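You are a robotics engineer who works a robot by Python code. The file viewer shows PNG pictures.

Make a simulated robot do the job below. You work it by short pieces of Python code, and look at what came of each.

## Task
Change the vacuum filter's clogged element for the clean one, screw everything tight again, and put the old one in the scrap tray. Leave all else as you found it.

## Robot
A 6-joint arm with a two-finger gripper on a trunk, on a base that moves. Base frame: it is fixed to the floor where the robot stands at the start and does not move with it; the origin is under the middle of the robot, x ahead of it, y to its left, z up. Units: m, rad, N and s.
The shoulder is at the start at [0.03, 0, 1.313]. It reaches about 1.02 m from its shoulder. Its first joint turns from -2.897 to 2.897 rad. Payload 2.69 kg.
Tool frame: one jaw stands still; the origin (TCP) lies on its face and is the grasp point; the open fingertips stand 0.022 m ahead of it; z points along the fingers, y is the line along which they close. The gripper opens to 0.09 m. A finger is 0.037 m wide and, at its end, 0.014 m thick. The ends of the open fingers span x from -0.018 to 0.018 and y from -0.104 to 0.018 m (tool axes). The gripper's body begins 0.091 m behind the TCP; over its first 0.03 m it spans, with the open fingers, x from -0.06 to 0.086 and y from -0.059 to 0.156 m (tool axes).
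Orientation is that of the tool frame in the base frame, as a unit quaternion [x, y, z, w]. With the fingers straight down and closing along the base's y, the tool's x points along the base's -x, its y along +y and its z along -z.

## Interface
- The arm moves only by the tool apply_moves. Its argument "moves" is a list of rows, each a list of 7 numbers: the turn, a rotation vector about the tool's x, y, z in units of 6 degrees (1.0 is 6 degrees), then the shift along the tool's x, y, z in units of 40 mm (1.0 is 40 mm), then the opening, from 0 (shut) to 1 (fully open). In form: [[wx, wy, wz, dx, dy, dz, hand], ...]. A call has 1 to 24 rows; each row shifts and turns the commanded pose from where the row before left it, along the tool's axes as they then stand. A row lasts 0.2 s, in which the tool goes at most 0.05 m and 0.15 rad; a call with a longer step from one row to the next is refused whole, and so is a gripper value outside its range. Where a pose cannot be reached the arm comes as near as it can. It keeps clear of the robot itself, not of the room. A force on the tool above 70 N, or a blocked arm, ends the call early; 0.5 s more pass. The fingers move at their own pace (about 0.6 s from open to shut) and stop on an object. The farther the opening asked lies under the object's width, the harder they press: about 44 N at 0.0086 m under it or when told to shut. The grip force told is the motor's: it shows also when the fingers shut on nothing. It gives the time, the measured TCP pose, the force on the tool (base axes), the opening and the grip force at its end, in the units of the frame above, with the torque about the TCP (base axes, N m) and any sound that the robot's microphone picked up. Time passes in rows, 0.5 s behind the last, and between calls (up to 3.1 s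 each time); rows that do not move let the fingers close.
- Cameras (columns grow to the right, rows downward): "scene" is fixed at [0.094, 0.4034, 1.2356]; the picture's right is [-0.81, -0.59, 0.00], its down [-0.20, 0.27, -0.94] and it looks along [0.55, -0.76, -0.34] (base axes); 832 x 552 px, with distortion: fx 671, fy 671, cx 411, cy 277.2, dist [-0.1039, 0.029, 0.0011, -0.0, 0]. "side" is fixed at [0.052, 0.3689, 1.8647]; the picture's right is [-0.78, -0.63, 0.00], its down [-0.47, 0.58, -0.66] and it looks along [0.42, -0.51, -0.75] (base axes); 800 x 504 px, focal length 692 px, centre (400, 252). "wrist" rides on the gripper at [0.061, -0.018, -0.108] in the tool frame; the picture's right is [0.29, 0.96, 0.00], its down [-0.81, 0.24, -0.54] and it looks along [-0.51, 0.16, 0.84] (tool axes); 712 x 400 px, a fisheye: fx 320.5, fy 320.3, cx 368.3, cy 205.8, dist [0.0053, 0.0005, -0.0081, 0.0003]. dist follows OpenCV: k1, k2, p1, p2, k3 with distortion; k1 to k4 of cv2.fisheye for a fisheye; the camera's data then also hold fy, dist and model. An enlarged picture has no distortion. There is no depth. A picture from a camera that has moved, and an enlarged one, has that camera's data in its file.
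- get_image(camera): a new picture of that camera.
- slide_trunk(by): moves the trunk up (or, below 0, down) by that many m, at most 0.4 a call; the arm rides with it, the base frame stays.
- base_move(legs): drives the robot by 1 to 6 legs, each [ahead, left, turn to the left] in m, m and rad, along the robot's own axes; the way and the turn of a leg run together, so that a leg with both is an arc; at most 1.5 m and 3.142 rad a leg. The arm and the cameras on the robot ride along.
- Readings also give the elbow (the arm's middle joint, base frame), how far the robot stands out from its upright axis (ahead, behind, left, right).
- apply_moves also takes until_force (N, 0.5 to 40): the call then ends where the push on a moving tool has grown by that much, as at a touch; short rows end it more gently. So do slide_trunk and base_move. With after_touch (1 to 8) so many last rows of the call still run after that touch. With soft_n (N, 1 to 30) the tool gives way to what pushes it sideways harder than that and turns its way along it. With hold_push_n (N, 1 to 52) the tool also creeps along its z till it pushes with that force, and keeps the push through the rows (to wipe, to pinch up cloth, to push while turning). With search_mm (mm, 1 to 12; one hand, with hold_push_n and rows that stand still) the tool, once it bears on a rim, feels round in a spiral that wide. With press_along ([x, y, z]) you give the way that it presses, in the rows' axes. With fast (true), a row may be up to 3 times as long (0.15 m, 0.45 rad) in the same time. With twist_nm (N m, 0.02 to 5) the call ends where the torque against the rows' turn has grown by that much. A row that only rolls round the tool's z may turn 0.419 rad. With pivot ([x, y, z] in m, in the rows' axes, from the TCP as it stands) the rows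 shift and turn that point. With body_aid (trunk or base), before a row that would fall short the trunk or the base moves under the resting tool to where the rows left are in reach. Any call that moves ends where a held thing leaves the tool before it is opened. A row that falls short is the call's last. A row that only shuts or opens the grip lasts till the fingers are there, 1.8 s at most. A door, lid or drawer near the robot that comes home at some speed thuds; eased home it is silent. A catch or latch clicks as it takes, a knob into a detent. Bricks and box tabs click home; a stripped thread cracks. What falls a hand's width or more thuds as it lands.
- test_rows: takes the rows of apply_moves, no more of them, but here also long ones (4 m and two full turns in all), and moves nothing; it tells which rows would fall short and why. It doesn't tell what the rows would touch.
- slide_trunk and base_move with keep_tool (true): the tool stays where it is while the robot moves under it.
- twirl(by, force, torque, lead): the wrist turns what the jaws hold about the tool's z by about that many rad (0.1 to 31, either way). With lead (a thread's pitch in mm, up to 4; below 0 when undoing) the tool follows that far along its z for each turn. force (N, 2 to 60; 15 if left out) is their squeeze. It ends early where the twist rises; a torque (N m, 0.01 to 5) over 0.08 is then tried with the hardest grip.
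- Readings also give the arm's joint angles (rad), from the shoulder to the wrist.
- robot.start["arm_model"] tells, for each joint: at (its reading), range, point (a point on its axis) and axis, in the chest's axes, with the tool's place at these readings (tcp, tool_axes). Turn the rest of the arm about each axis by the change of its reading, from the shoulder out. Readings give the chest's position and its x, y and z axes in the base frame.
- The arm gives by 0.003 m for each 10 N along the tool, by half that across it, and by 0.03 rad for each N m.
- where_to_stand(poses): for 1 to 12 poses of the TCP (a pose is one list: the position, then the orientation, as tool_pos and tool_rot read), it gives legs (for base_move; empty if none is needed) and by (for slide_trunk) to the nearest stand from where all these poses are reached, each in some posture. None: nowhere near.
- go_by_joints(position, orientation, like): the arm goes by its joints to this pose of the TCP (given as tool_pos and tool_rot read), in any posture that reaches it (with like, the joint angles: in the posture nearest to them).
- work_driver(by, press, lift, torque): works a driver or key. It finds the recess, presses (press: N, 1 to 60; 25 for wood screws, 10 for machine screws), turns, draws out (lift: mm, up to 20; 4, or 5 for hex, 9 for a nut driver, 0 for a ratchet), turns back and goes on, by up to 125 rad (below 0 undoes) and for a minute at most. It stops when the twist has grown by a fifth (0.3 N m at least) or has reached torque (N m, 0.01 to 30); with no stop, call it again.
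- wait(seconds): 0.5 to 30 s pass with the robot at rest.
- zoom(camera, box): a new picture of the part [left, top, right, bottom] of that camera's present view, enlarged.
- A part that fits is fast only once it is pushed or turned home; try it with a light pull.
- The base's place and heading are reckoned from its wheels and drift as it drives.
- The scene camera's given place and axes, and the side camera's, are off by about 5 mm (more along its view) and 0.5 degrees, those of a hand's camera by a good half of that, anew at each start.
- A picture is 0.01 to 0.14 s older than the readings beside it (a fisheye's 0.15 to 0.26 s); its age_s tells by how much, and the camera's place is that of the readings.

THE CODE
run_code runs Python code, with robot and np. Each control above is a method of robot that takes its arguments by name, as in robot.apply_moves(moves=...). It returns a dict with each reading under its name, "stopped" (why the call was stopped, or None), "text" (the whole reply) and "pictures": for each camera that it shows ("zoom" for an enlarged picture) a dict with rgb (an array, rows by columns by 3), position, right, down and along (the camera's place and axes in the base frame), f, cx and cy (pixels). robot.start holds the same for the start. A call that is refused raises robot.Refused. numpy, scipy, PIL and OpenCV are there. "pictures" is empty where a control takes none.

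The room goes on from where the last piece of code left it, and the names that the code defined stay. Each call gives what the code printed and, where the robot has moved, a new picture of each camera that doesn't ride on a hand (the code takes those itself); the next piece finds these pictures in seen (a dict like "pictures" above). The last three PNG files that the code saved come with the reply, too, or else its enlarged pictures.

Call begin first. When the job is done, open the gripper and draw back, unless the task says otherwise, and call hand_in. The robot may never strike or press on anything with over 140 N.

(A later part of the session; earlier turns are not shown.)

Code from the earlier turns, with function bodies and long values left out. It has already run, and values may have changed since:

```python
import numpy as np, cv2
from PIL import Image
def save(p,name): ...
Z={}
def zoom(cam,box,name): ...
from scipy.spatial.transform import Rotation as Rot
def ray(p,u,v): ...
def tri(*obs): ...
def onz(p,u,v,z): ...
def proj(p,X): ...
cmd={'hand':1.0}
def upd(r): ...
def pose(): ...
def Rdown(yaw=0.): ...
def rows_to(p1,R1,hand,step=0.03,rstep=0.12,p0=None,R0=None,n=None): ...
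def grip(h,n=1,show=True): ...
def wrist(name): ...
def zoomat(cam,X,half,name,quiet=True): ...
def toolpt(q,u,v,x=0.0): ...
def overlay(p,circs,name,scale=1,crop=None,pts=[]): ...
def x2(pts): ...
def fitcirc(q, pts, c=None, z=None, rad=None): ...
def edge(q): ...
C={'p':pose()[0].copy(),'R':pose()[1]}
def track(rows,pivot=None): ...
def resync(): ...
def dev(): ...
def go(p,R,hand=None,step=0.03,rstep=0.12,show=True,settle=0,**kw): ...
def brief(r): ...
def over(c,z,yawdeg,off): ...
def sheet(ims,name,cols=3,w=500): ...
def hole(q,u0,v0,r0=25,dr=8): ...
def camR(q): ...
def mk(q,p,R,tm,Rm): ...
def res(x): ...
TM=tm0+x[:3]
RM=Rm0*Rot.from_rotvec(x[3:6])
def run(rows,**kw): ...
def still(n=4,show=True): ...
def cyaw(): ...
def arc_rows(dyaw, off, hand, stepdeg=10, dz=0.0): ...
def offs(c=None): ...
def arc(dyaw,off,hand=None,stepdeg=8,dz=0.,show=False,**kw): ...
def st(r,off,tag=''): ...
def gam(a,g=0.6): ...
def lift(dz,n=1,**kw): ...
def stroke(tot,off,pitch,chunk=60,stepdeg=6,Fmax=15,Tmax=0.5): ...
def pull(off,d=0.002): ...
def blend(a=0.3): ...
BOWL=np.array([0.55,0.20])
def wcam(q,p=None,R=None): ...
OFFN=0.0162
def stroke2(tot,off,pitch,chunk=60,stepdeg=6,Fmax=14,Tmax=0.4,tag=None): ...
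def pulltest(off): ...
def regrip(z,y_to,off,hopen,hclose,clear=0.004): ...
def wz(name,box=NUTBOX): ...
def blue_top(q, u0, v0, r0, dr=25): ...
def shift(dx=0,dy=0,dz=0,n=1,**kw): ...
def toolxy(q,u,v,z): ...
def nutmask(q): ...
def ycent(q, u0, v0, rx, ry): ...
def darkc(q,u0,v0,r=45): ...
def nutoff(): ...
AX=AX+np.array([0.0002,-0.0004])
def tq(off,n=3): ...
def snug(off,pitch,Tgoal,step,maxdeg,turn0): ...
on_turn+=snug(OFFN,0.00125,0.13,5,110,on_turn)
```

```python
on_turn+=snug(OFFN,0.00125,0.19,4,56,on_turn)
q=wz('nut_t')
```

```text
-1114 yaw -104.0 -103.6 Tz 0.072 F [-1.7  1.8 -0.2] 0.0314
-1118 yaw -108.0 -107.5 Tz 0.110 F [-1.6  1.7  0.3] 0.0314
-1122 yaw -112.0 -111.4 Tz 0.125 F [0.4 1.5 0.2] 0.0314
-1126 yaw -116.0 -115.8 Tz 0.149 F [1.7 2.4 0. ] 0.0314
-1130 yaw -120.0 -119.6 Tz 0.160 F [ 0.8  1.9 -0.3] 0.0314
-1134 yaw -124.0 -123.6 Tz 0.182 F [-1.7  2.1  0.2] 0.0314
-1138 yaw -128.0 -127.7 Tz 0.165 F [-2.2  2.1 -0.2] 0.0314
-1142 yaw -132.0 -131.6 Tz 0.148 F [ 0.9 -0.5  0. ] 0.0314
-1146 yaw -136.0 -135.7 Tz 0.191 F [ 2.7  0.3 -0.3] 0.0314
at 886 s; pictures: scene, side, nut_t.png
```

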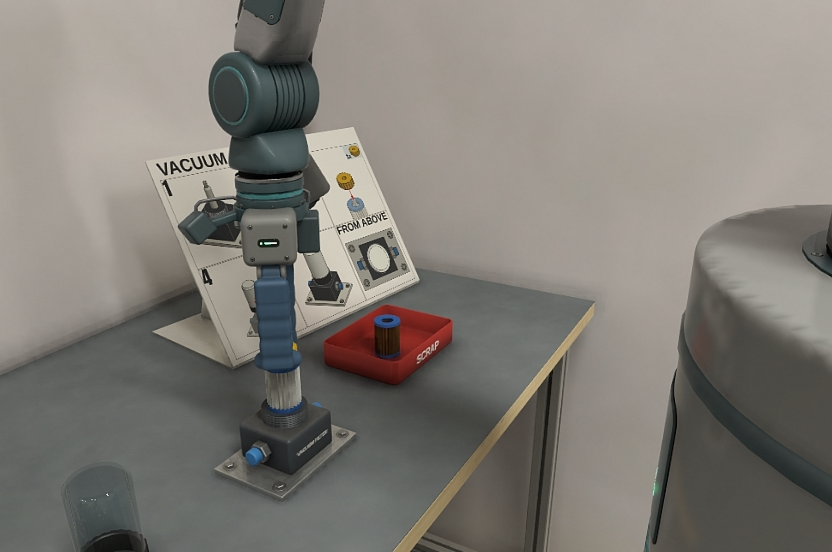

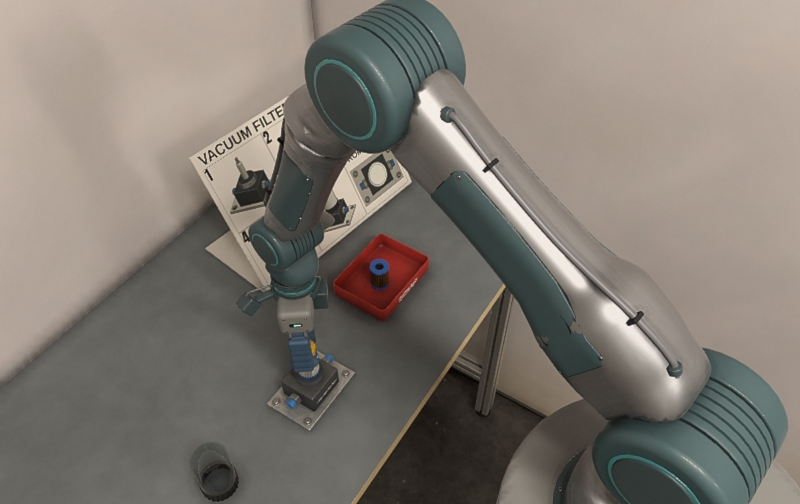

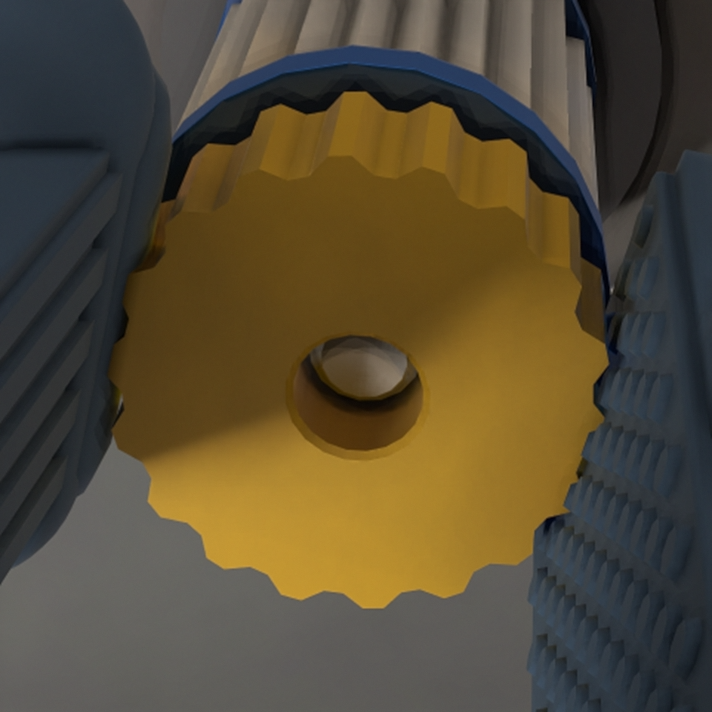

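```python
regrip(0.9558,140,OFFN,0.52,[0.37,0.0])
d=nutoff()
def teeth(q):
    # phase of the 20 teeth round the nut's top, in the tool frame (deg), and its centre
    c=mk(q,np.zeros(3),Rot.identity(),TM,RM)
    g=q['rgb'].astype(np.float32);m=cv2.GaussianBlur((((g[...,0]-g[...,2])>0.35*g[...,0])&(g[...,0]>30)).astype(np.float32),(0,0),1)
    from scipy.ndimage import map_coordinates
    cx,cy=1.2e-3,-16.3e-3;a=np.radians(np.linspace(125,235,111));rr=np.arange(0.012,0.021,0.00005);R_=[]
    for t in a:
        uv=proj(c,np.stack([cx+rr*np.cos(t),cy+rr*np.sin(t),0*rr+0.007],1));val=map_coordinates(m,[uv[:,1],uv[:,0]],order=1)
        R_.append(rr[0]+val.sum()*0.00005)
    R_=np.array(R_);out=[]
    A_=np.stack([np.ones_like(a),np.cos(a),np.sin(a),np.cos(20*a),np.sin(20*a)],1);x=np.linalg.lstsq(A_,R_,rcond=None)[0]
    return np.degrees(np.arctan2(x[4],x[3]))/20,np.hypot(x[3],x[4])*1000,x[:3]*1000
ims=[]
q=wz('t');print(teeth(q));ims.append(q['rgb'])
for i in range(6):
    r=run(arc_rows(-2,OFFN,0.0,stepdeg=1),pivot=[0,-OFFN,0]);on_turn-=2
    T_,F,r2=tq(OFFN,4);q=wz('t');ims.append(q['rgb'])
    print('yaw %.1f Tz %.3f'%(cyaw(),T_[2]),F.round(1),r2['opening'],r2['grasp_force'],teeth(q))
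    if T_[2]>0.24: break
sheet([ims[0],ims[-1]],'sheet',cols=2,w=712)
```

```text
mean dev [-1.03  0.82  0.35]
grip yaw c/m 140.0 140.3 z c/m 0.9558 0.9550 F [-0.3, -1.0, 1.0] Ft [0.4, 1.0] Tax [-0.2, 0.11, 0.02] op 0.0316 g 44.1
[ 415.   275.2 1147. ] [409.8 257.3 751. ] [0.0016, 0.0016] nut offset mm [-0.2  0.1  0. ]
(np.float64(-1.6694984616186197), np.float64(0.18323443249812624), array([15.22971255, -0.20201668, -0.04009344]))
yaw 138.0 Tz 0.099 [0.6 0.8 0.6] 0.0316 44.0 (np.float64(-3.2212703354559458), np.float64(0.17716703879379006), array([15.45669356,  0.10452026,  0.06489576]))
yaw 136.0 Tz 0.125 [ 1.4  0.3 -0.2] 0.0316 43.9 (np.float64(-4.499145904878647), np.float64(0.22637815711961376), array([15.76660057,  0.29413705,  0.10611798]))
yaw 134.0 Tz 0.110 [ 1.   0.4 -0.3] 0.0316 43.8 (np.float64(-5.3919137263705545), np.float64(0.2672410785610065), array([15.98407772,  0.35840327,  0.13672788]))
yaw 132.0 Tz 0.172 [ 2.  -1.1  0.1] 0.0316 44.0 (np.float64(-6.576084209172707), np.float64(0.28791083953637786), array([16.24057803,  0.54326964,  0.14477536]))
yaw 130.0 Tz 0.133 [2.2 0.8 0.1] 0.0316 44.1 (np.float64(-7.052813050223273), np.float64(0.2426951973903578), array([16.34290147,  0.77410633,  0.13725619]))
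yaw 128.0 Tz 0.179 [ 2.8 -0.9  0.1] 0.0316 43.9 (np.float64(-7.1976220696353455), np.float64(0.24509076145219888), array([16.34266307,  0.76933121,  0.14238395]))
at 918 s; pictures: scene, side, n3.png, t.png, sheet.png
```

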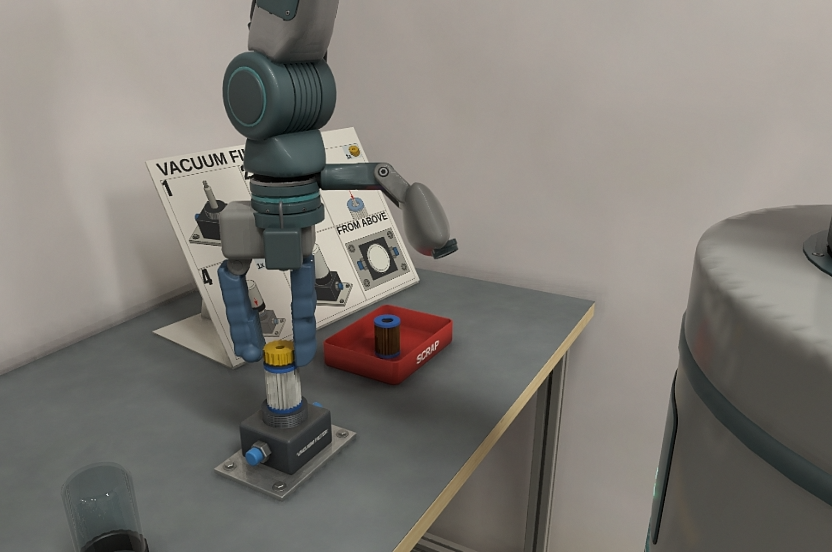

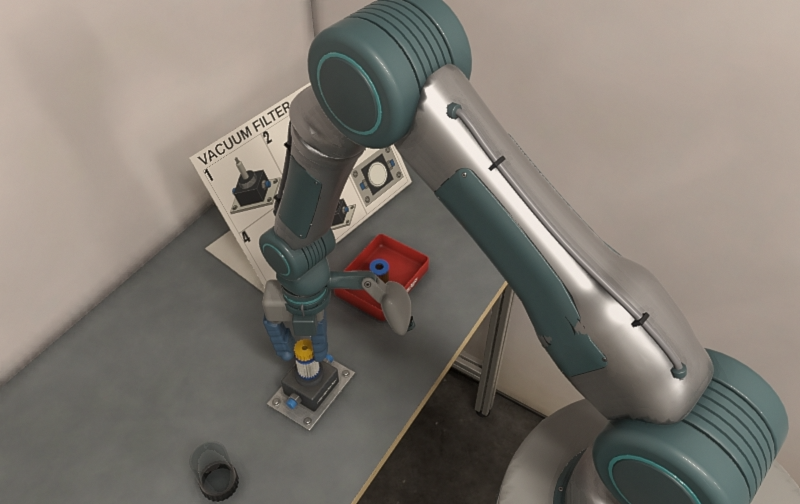

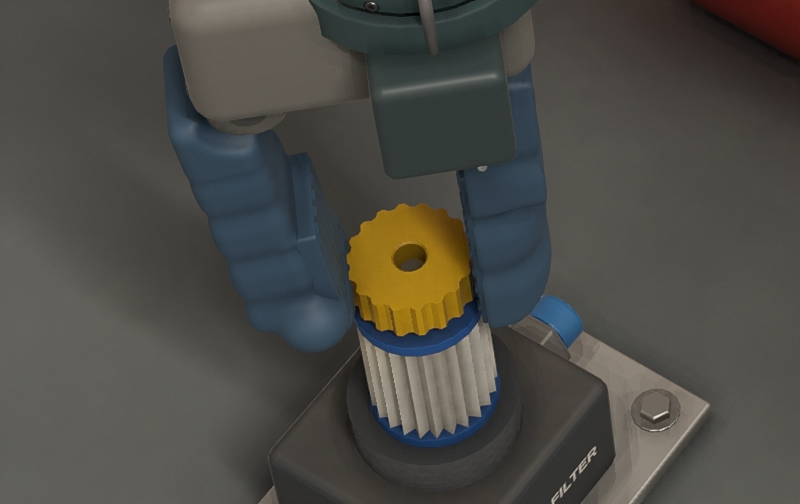

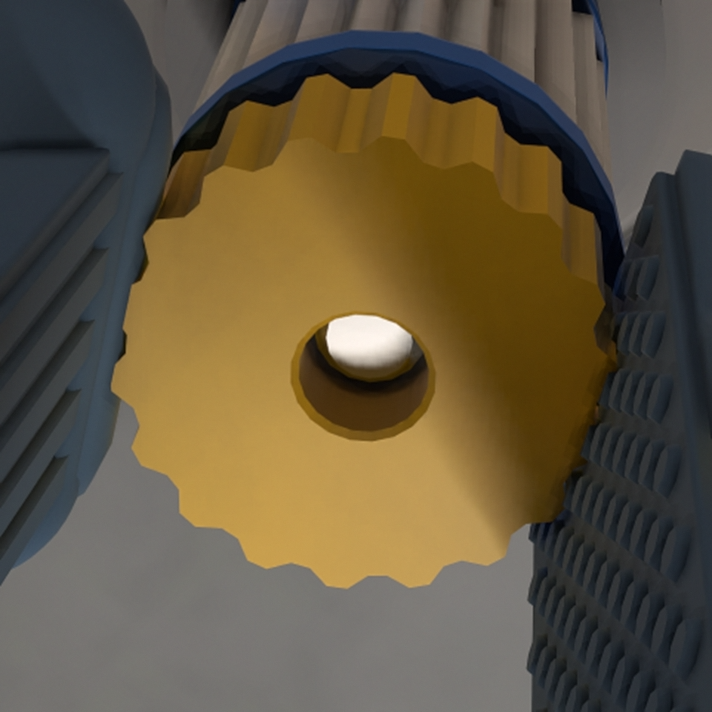

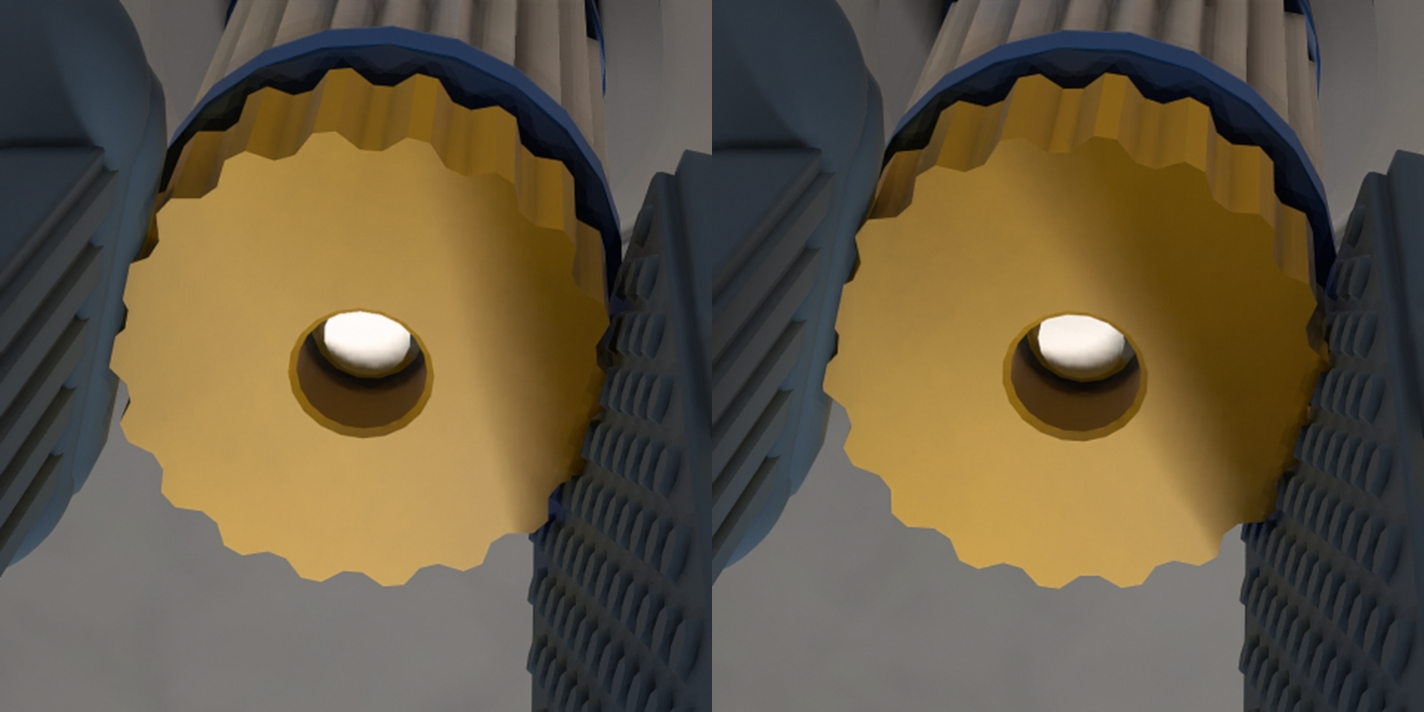

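```python
y=cyaw()
run([[0,0,0,0,0,0,0.6]]);still(2,show=False)
go(*over(AX,0.9558,y,0.021),show=False,step=0.002)
go(*over(AX,1.0,y,0.02),show=False,step=0.01,hand=0.6)
go(*over(AX,1.0,-60,0.02),hand=0.8,settle=4)
qn=zoomat('scene',[0.556,-0.01,0.91],50,'f7');qo=Z['f5']
def vprof(q,x0,x1,y0,y1):
    g=q['rgb'].astype(float);return g[y0:y1,x0:x1].mean(1)
def edge_y(q,x0,x1,y0,y1,ch):
    g=q['rgb'].astype(float)[y0:y1,x0:x1];s=ch(g);out=[]
    for c in s.T:
        d=np.abs(np.gradient(c));k=np.argmax(d);lo=max(0,k-2);w=d[lo:k+3]**2;out.append(y0+(np.arange(lo,lo+len(w))*w).sum()/w.sum())
    return np.array(out)
Y=lambda g:g[...,0]+g[...,1]
for nm,a in(('old',qo),('new',qn)):
    print(nm,'hole',np.round(darkc(a,403,104,36),2),'hole front edge',edge_y(a,392,412,109,122,Y).mean().round(3),'elem cap low edge',edge_y(a,395,425,238,252,lambda g:g[...,2]-g[...,0]).mean().round(3),'card',edge_y(a,280,340,44,53,Y).mean().round(3))
Image.fromarray(np.hstack([qo['rgb'][50:260,290:520],qn['rgb'][50:260,290:520]])).resize((1610,735),Image.BICUBIC).save('cmp.png')
```

```text
pos [0.5477, -0.013, 0.9991] ypr [176.91, 0.41, 2.51] F [-0.6, 0.8, -0.8] T [-0.01, -0.03, 0.0] open 0.072 g 0.0 stop None t 924.1
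   | out of reach, approached as far as the arm can: row 1 (row 1: joint 6 at its end (1 is at the shoulder); short by 0.002 m and 0.07 rad)
   dev [-25.6 -13.6  -0.9] [  -1.18   -2.88 -123.07]
old hole [403.58 104.92 734.  ] hole front edge 114.13 elem cap low edge 244.079 card 48.497
new hole [403.65 105.4  750.  ] hole front edge 114.673 elem cap low edge 245.589 card 48.501
at 924 s; pictures: scene, side, f7.png, cmp.png
```

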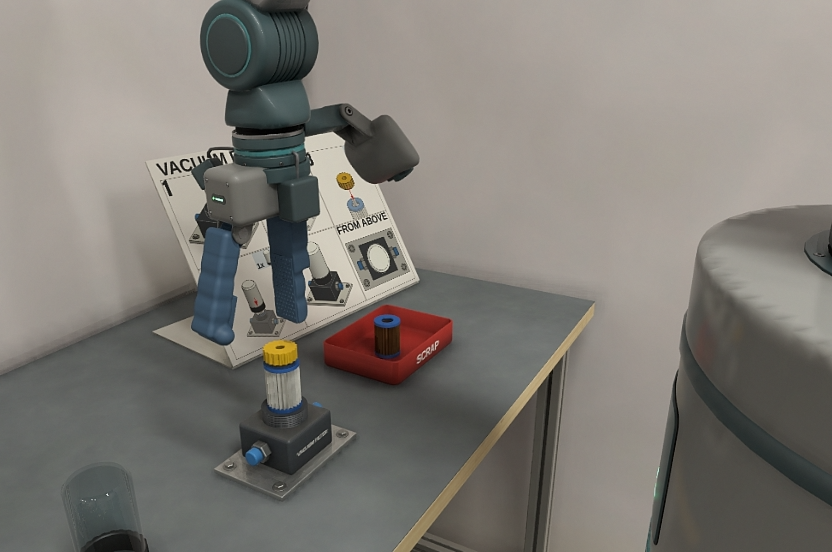

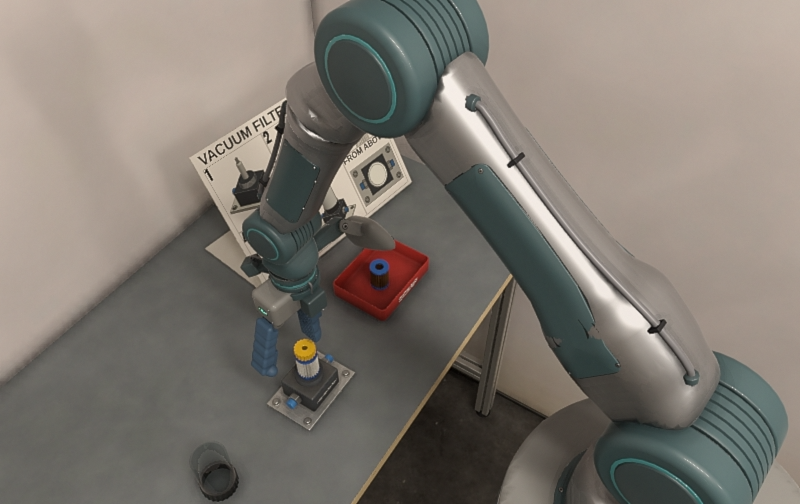

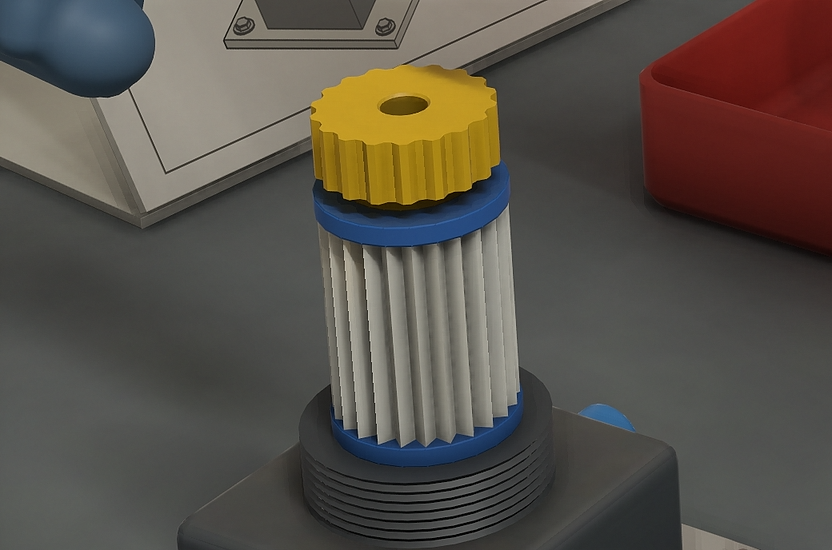

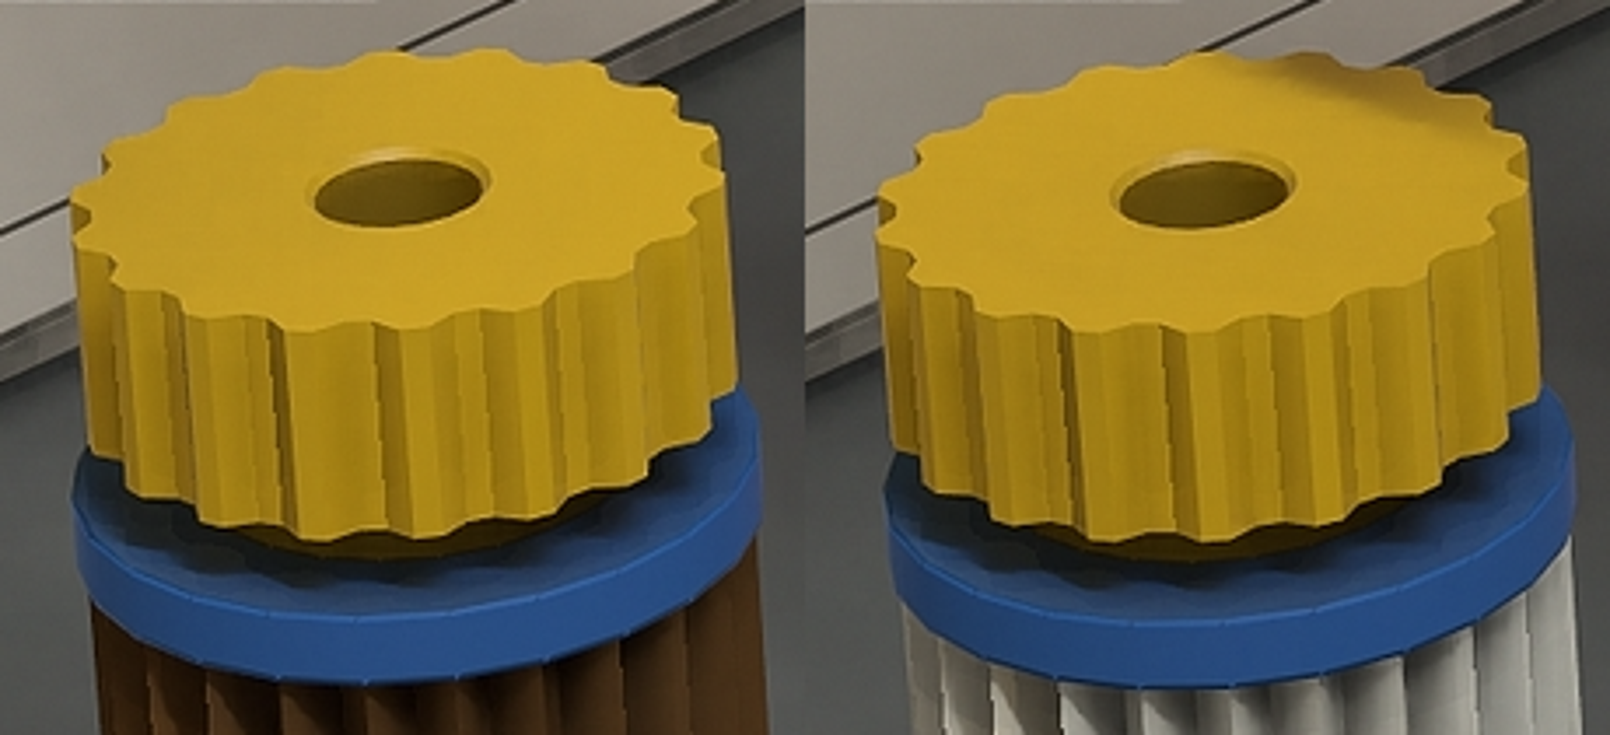

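```python
resync()
go(*over(AX,1.03,150,0.03),hand=0.8,step=0.015,settle=3)
ds=[]
for c in [(0.555,0.04),(0.553,0.09),(0.551,0.15),BOWL]:
    go(*over(c,1.03,150,0.033),step=0.02,settle=3,show=False);ds.append(np.r_[dev()]);print(ds[-1])
dm=np.mean(ds,0)
C['p']=C['p']+dm[:3]/1000;C['R']=Rot.from_rotvec(np.radians(dm[3:]))*C['R']
go(*over(BOWL,0.97,150,0.033),step=0.01,settle=4)
q=zoomat('wrist',[BOWL[0],BOWL[1],0.87],70,'wbowl2');q['Cp'],q['CR']=C['p'].copy(),C['R']
print([(a['f'],a['cx'],a['cy']) for a in(Z['wbowl'],q)])
sheet([Z['wbowl']['rgb'],q['rgb']],'sheet',cols=2,w=712)
```

```text
pos [0.5417, -0.0369, 1.0306] ypr [150.34, -0.06, -0.22] F [-0.05, -0.11, 0.11] T [0.02, -0.01, 0.01] open 0.072 g 0.1 stop None t 925.5
   dev [ 0.7 -1.5  0.6] [ 0.22 -0.06  0.34]
[ 0.   -0.7   0.8   0.22 -0.06  0.45]
[ 0.9  -0.8   1.2   0.19 -0.17  0.45]
[ 1.   -0.2   0.6   0.22 -0.06  0.45]
[-0.1   0.1   1.7   0.08 -0.14  0.45]
pos [0.5326, 0.1713, 0.9712] ypr [149.73, -0.03, -0.11] F [0.22, 0.0, -0.31] T [-0.02, 0.01, -0.04] open 0.072 g 0.1 stop None t 933.9
   dev [-0.9 -0.1  1.2] [ 0.11 -0.03 -0.27]
[(756.7, 507.0, 647.0), (754.9, 513.2, 647.0)]
at 934 s; pictures: scene, side, wbowl2.png, sheet.png
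```

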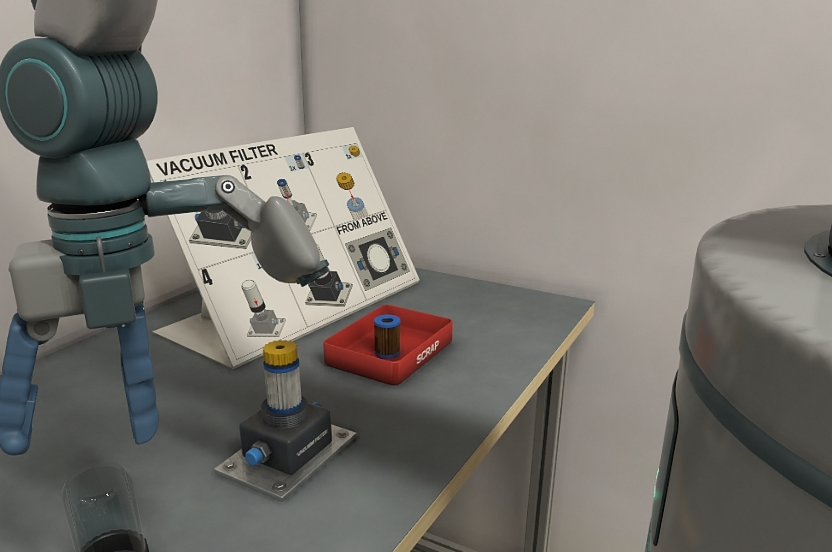

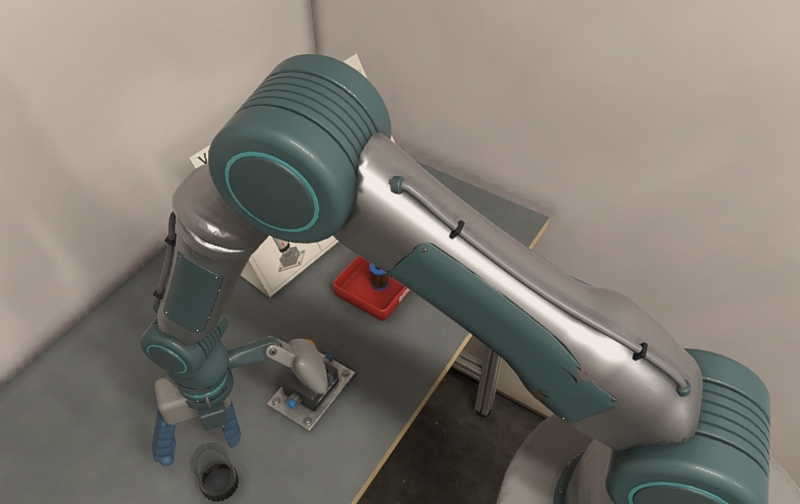

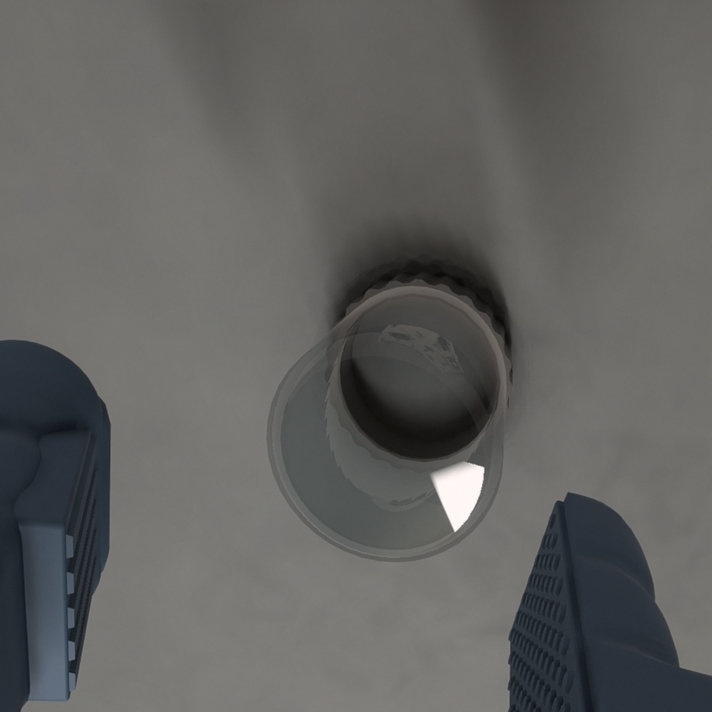

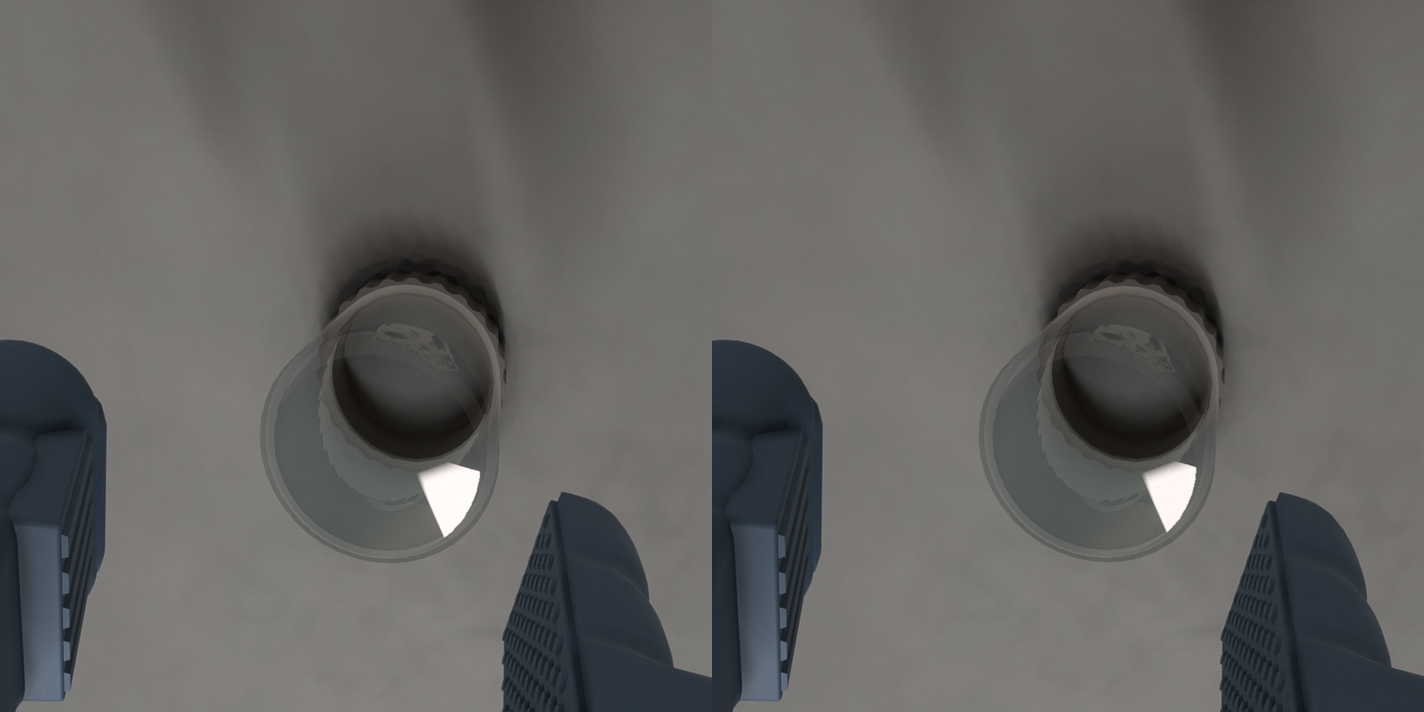

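```python
C['p'][2]+=0.0005
go(*over(BOWL,0.890,150,0.033),step=0.005,until_force=3,settle=2)
go(*over(BOWL,0.890,150,0.0275),step=0.001,settle=3,show=False)
for h in [0.70,0.65,0.62,0.56,0.45]:
    run([[0,0,0,0,0,0,h]]);st(still(3,show=False),0.0272,str(h))
w0=wrist('w')['rgb'][60:340,130:430]
go(C['p']+[0,0,0.008],C['R'],step=0.002,settle=3)
w1=wrist('w')['rgb'][60:340,130:430]
r=upd(robot.wait(seconds=5));st(r,0.0272)
w2=wrist('w')['rgb'][60:340,130:430]
sheet([wi_ for wi_ in(w0,w1,w2)],'sheet',cols=3,w=600)
```

```text
pos [0.5338, 0.1702, 0.89] ypr [149.73, -0.03, -0.11] F [-0.02, -0.1, 0.04] T [-0.01, 0.03, 0.0] open 0.072 g 0.0 stop None t 938.2
   dev [ 0.3 -1.2  0. ] [ 0.11 -0.03 -0.27]
0.7 yaw c/m 150.0 149.7 z c/m 0.8900 0.8888 F [-0.4, 0.1, -0.0] Ft [-0.4, 0.2] Tax [-0.02, 0.02, -0.03] op 0.0631 g 0.1
0.65 yaw c/m 150.0 149.7 z c/m 0.8900 0.8896 F [-0.4, 0.4, 1.3] Ft [-0.5, -0.1] Tax [0.03, -0.03, 0.01] op 0.058 g 0.8
0.62 yaw c/m 150.0 149.7 z c/m 0.8900 0.8895 F [0.2, -0.1, 1.6] Ft [0.2, -0.0] Tax [-0.06, -0.03, 0.03] op 0.0573 g 8.9
0.56 yaw c/m 150.0 149.7 z c/m 0.8900 0.8895 F [-0.8, -0.7, 1.4] Ft [-0.4, 1.0] Tax [-0.06, 0.01, -0.06] op 0.0564 g 25.3
0.45 yaw c/m 150.0 149.7 z c/m 0.8900 0.8895 F [-0.3, -0.4, 1.4] Ft [-0.0, 0.5] Tax [-0.09, -0.01, -0.02] op 0.056 g 42.5
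pos [0.5344, 0.1756, 0.8977] ypr [149.73, -0.02, 0.36] F [0.11, 0.2, -0.61] T [-0.04, 0.05, -0.01] open 0.056 g 41.9 stop None t 948.8
   dev [-1.8 -0.6 -0.3] [-0.3   0.2  -0.27]
 yaw c/m 150.0 149.9 z c/m 0.8980 0.8977 F [0.2, -0.1, -0.7] Ft [0.2, -0.0] Tax [-0.02, -0.03, 0.06] op 0.056 g 42.0
at 954 s; pictures: scene, side, w.png, sheet.png
```

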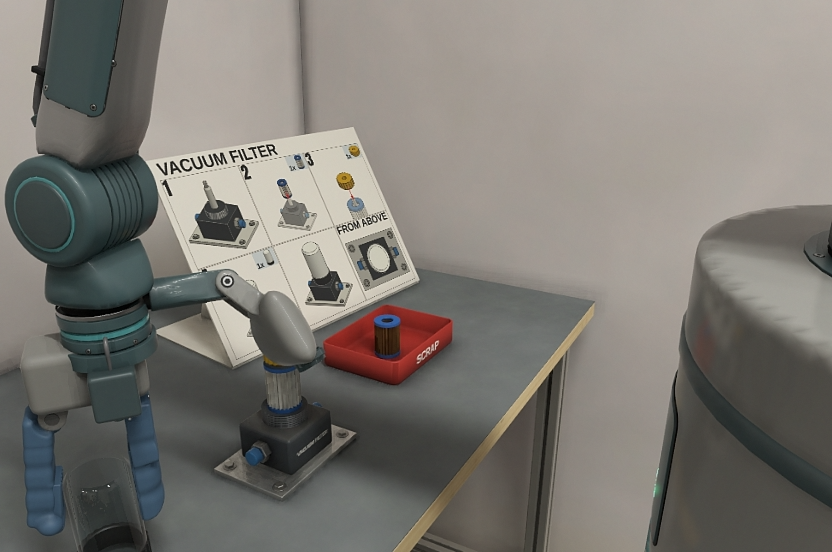

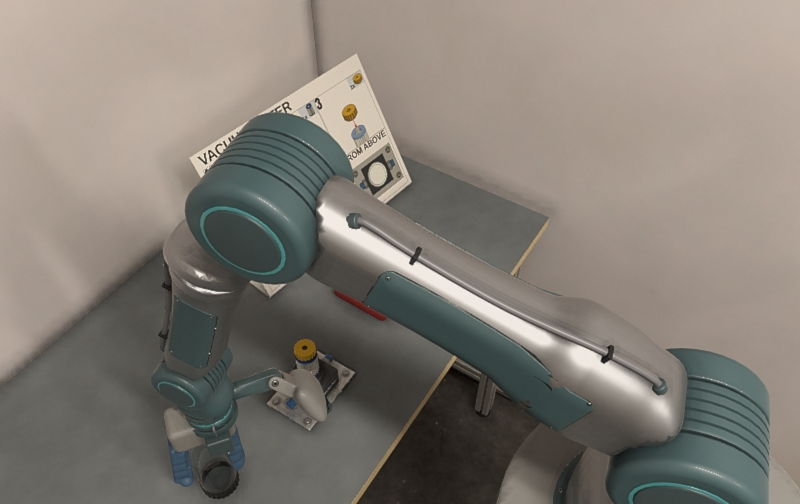

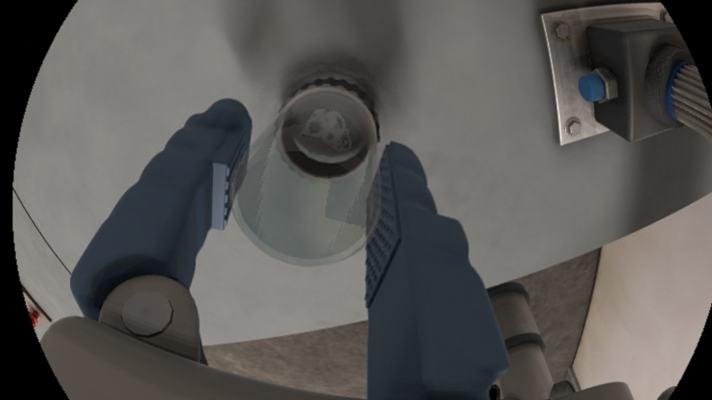

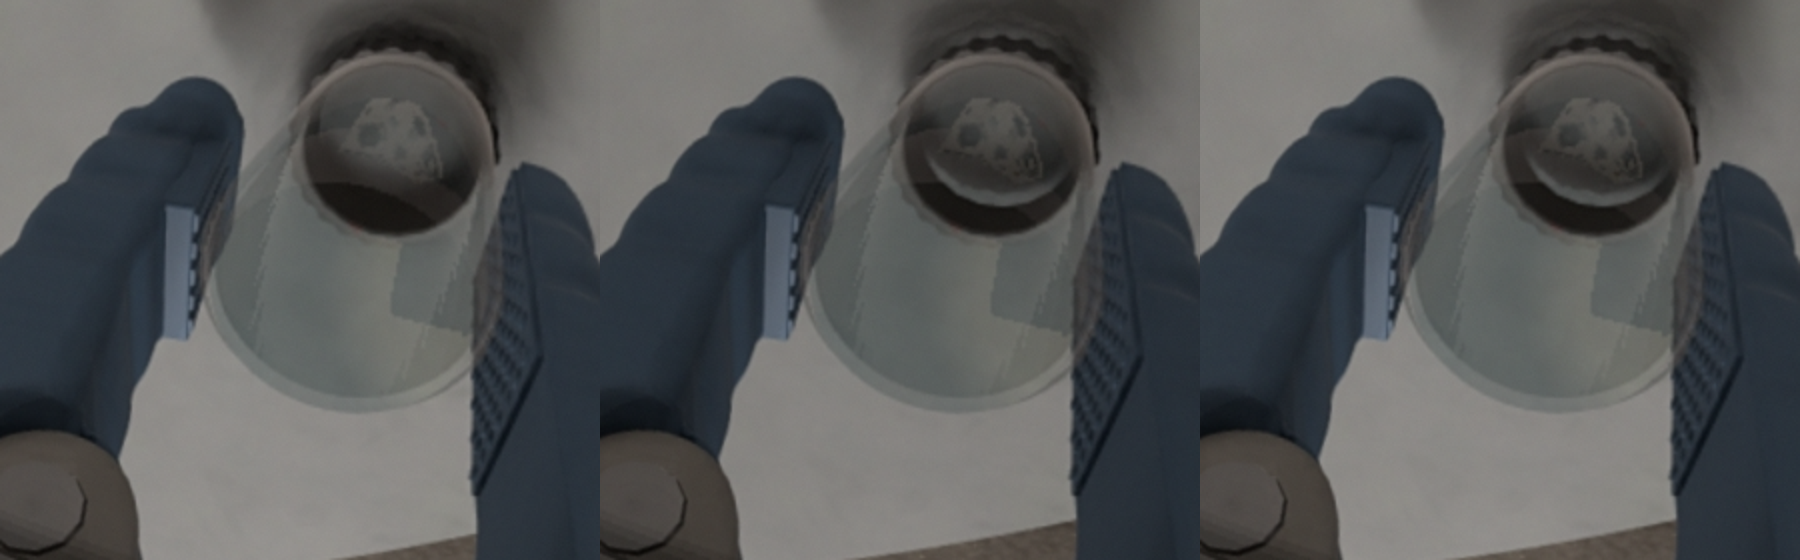

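```python
go(*over(BOWL,1.045,150,0.0272),step=0.01,show=False)
AX=np.array([0.5557,-0.0097])
go(*over(AX,1.045,150,0.0272),step=0.012,settle=3)
wrist('w')
go(*over(AX,0.963,150,0.0272),step=0.004,until_force=3,settle=4)
q=zoomat('scene',[0.556,-0.01,0.935],75,'b1')
q=zoomat('scene',[0.556,-0.01,0.89],38,'b2')
q=zoomat('side',[0.556,-0.01,0.89],42,'b3')
```

```text
pos [0.5413, -0.0343, 1.0453] ypr [149.87, -0.16, 0.28] F [0.11, 0.01, -0.51] T [-0.04, 0.02, -0.02] open 0.056 g 42.1 stop None t 962.1
   dev [-0.8 -1.   0.3] [-0.16  0.28 -0.13]
pos [0.5407, -0.0328, 0.9631] ypr [149.87, -0.16, 0.28] F [0.29, 0.1, -0.47] T [-0.01, 0.02, 0.0] open 0.056 g 42.8 stop None t 967.5
   dev [-1.4  0.5  0.1] [-0.16  0.28 -0.13]
at 968 s; pictures: scene, side, b1.png, b2.png, b3.png
```

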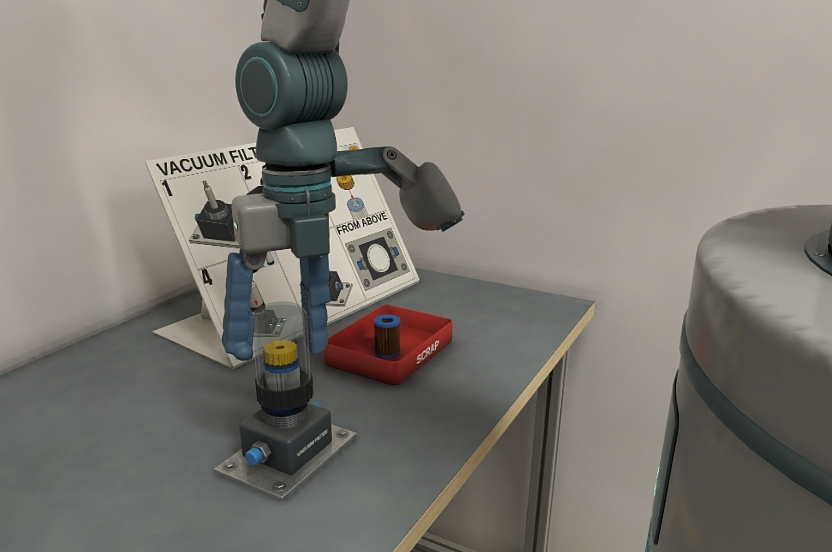

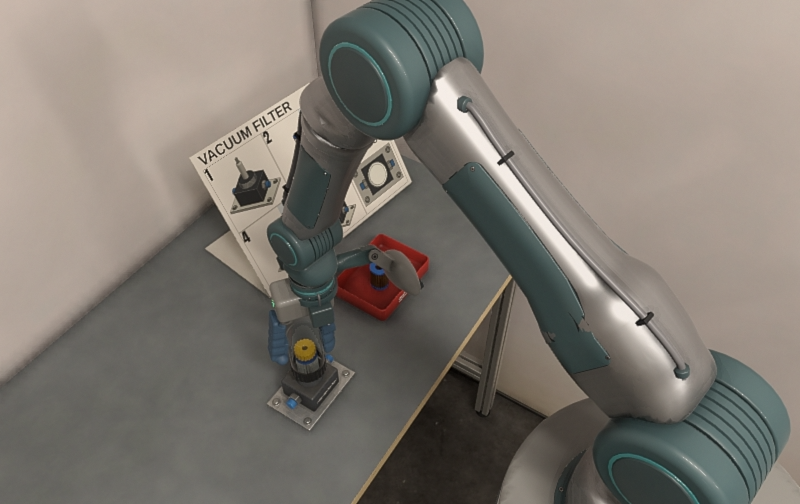

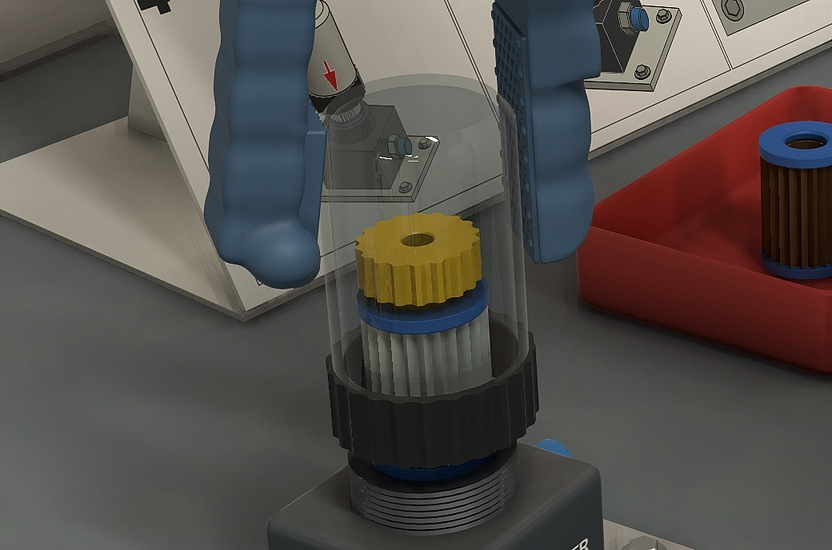

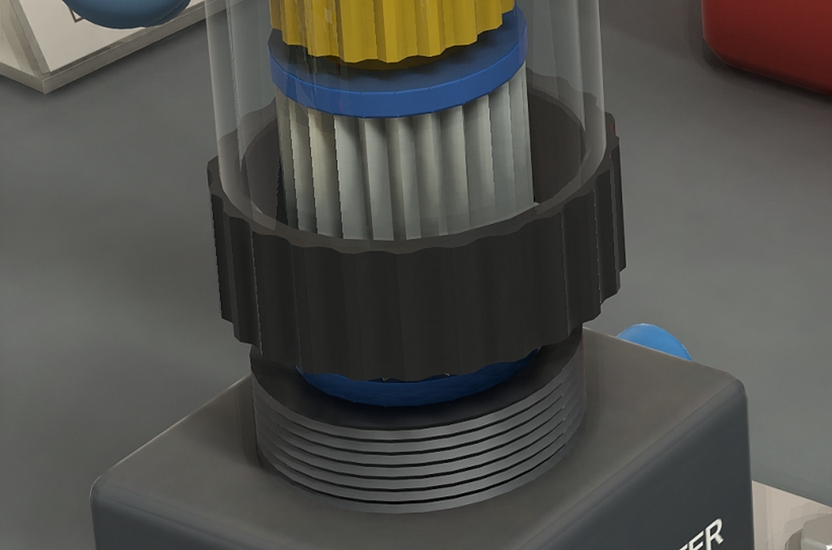

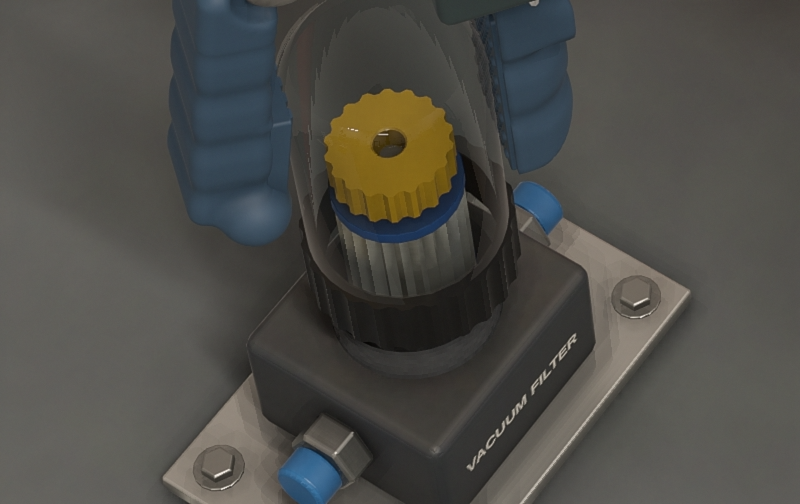

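```python
def big(q,box,name,g=0.55,s=3):
    a=gam(q['rgb'][box[1]:box[3],box[0]:box[2]],g);Image.fromarray(a).resize((a.shape[1]*s,a.shape[0]*s),Image.BICUBIC).save(name+'.png')
# axis as each camera sees it (through the nut's bore, at z 0.9455)
a_sc=onz(Z['n-60'],415,273,0.9455)[:2];a_sd=onz(Z['s1'],377,117,0.9455)[:2]
for nm,a in(('b2',a_sc),('b3',a_sd)):
    q=dict(Z[nm]);q['rgb']=gam(q['rgb'],0.55)
    overlay(q,[([a[0],a[1],0.8905],0.0295),([a[0],a[1],0.9105],0.0295),([a[0],a[1],0.8805],0.0243)],'ov'+nm,scale=2,crop=(180,50,660,500))
```

```text
at 968 s; pictures: ovb2.png, ovb3.png
```

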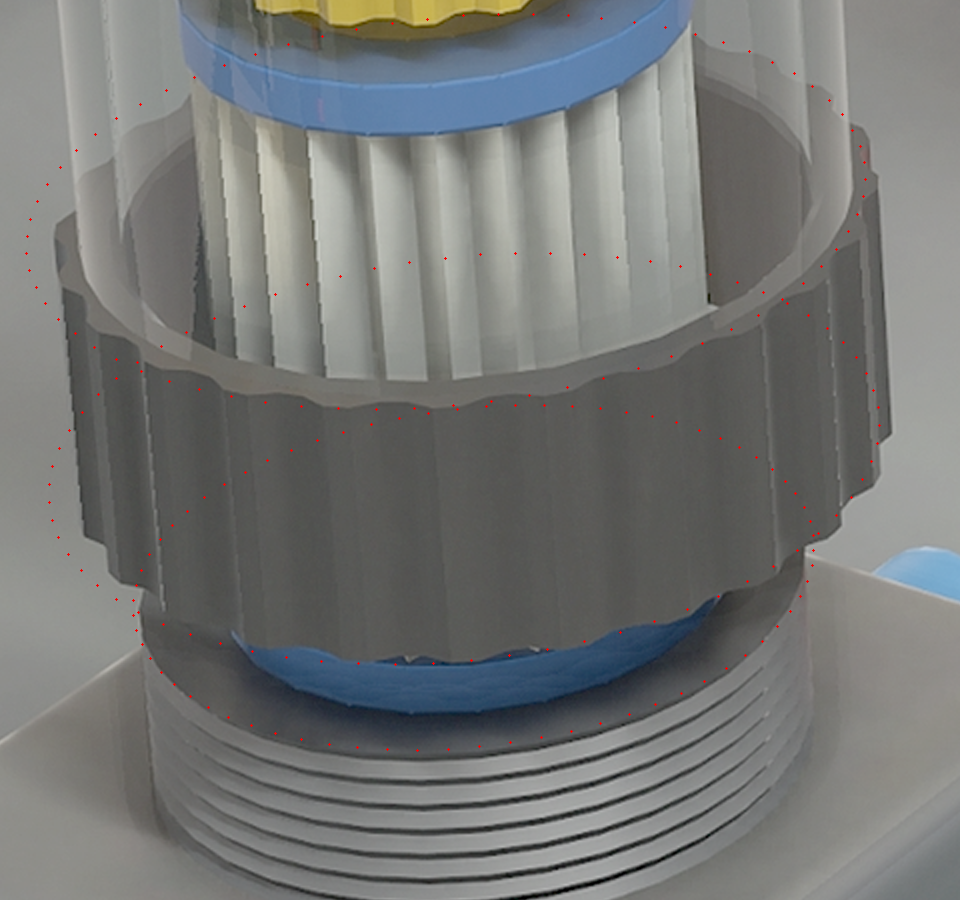

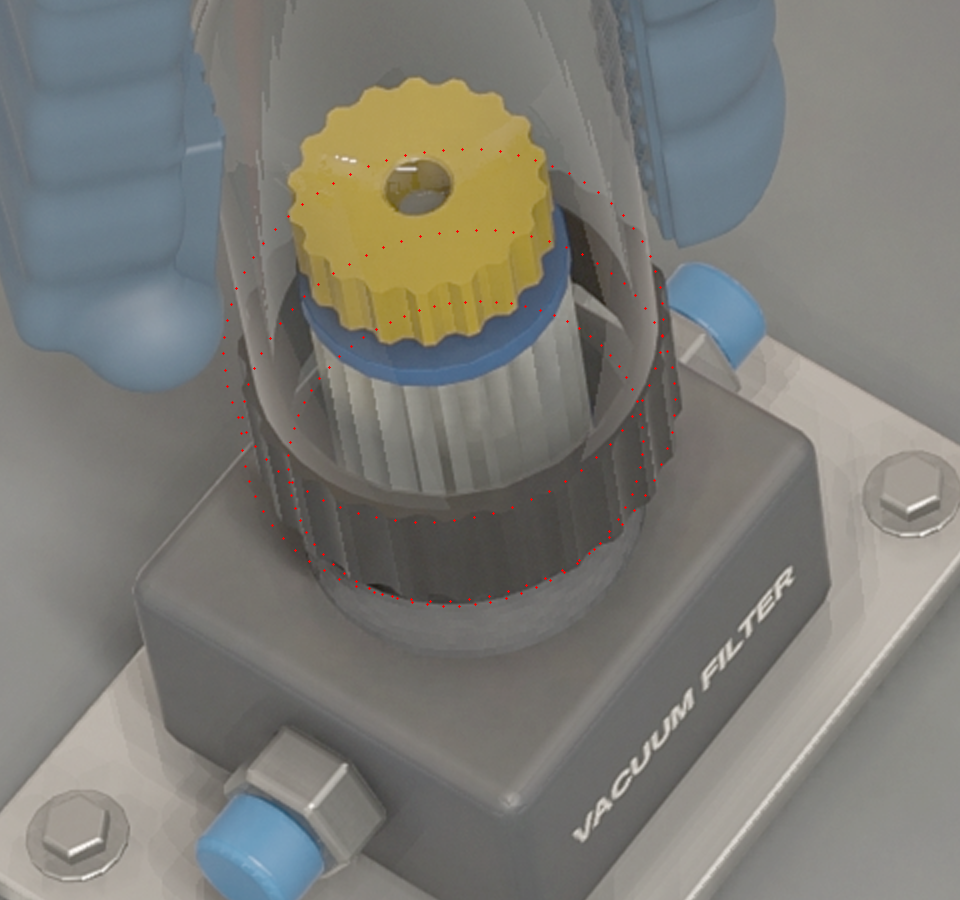

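```python
C['p']=C['p']-0.0013*np.array([0.81,0.59,0])
go(*over(AX,0.961,150,0.0272),step=0.001,settle=3)
q=zoomat('scene',[0.556,-0.01,0.89],38,'b2')
r=go(*over(AX,0.940,150,0.0272),step=0.0008,until_force=3,show=False)
F,_=st(still(4,show=False),0.0272,str(r['stopped'])[:20])
q=zoomat('scene',[0.556,-0.01,0.925],66,'b4')
sheet([Z['f4']['rgb'],q['rgb']],'sheet',cols=2,w=832)
```

```text
pos [0.543, -0.0313, 0.9614] ypr [149.87, -0.05, 0.25] F [0.03, 0.07, -0.44] T [-0.01, 0.04, -0.01] open 0.056 g 42.6 stop None t 968.8
   dev [0.9 2.  0.4] [-0.19  0.17 -0.13]
stopped in row 22: t yaw c/m 150.0 149.9 z c/m 0.9445 0.9445 F [1.6, 0.2, -2.4] Ft [1.2, -1.0] Tax [0.03, -0.08, -0.02] op 0.056 g 41.7
at 975 s; pictures: scene, side, b2.png, b4.png, sheet.png
```

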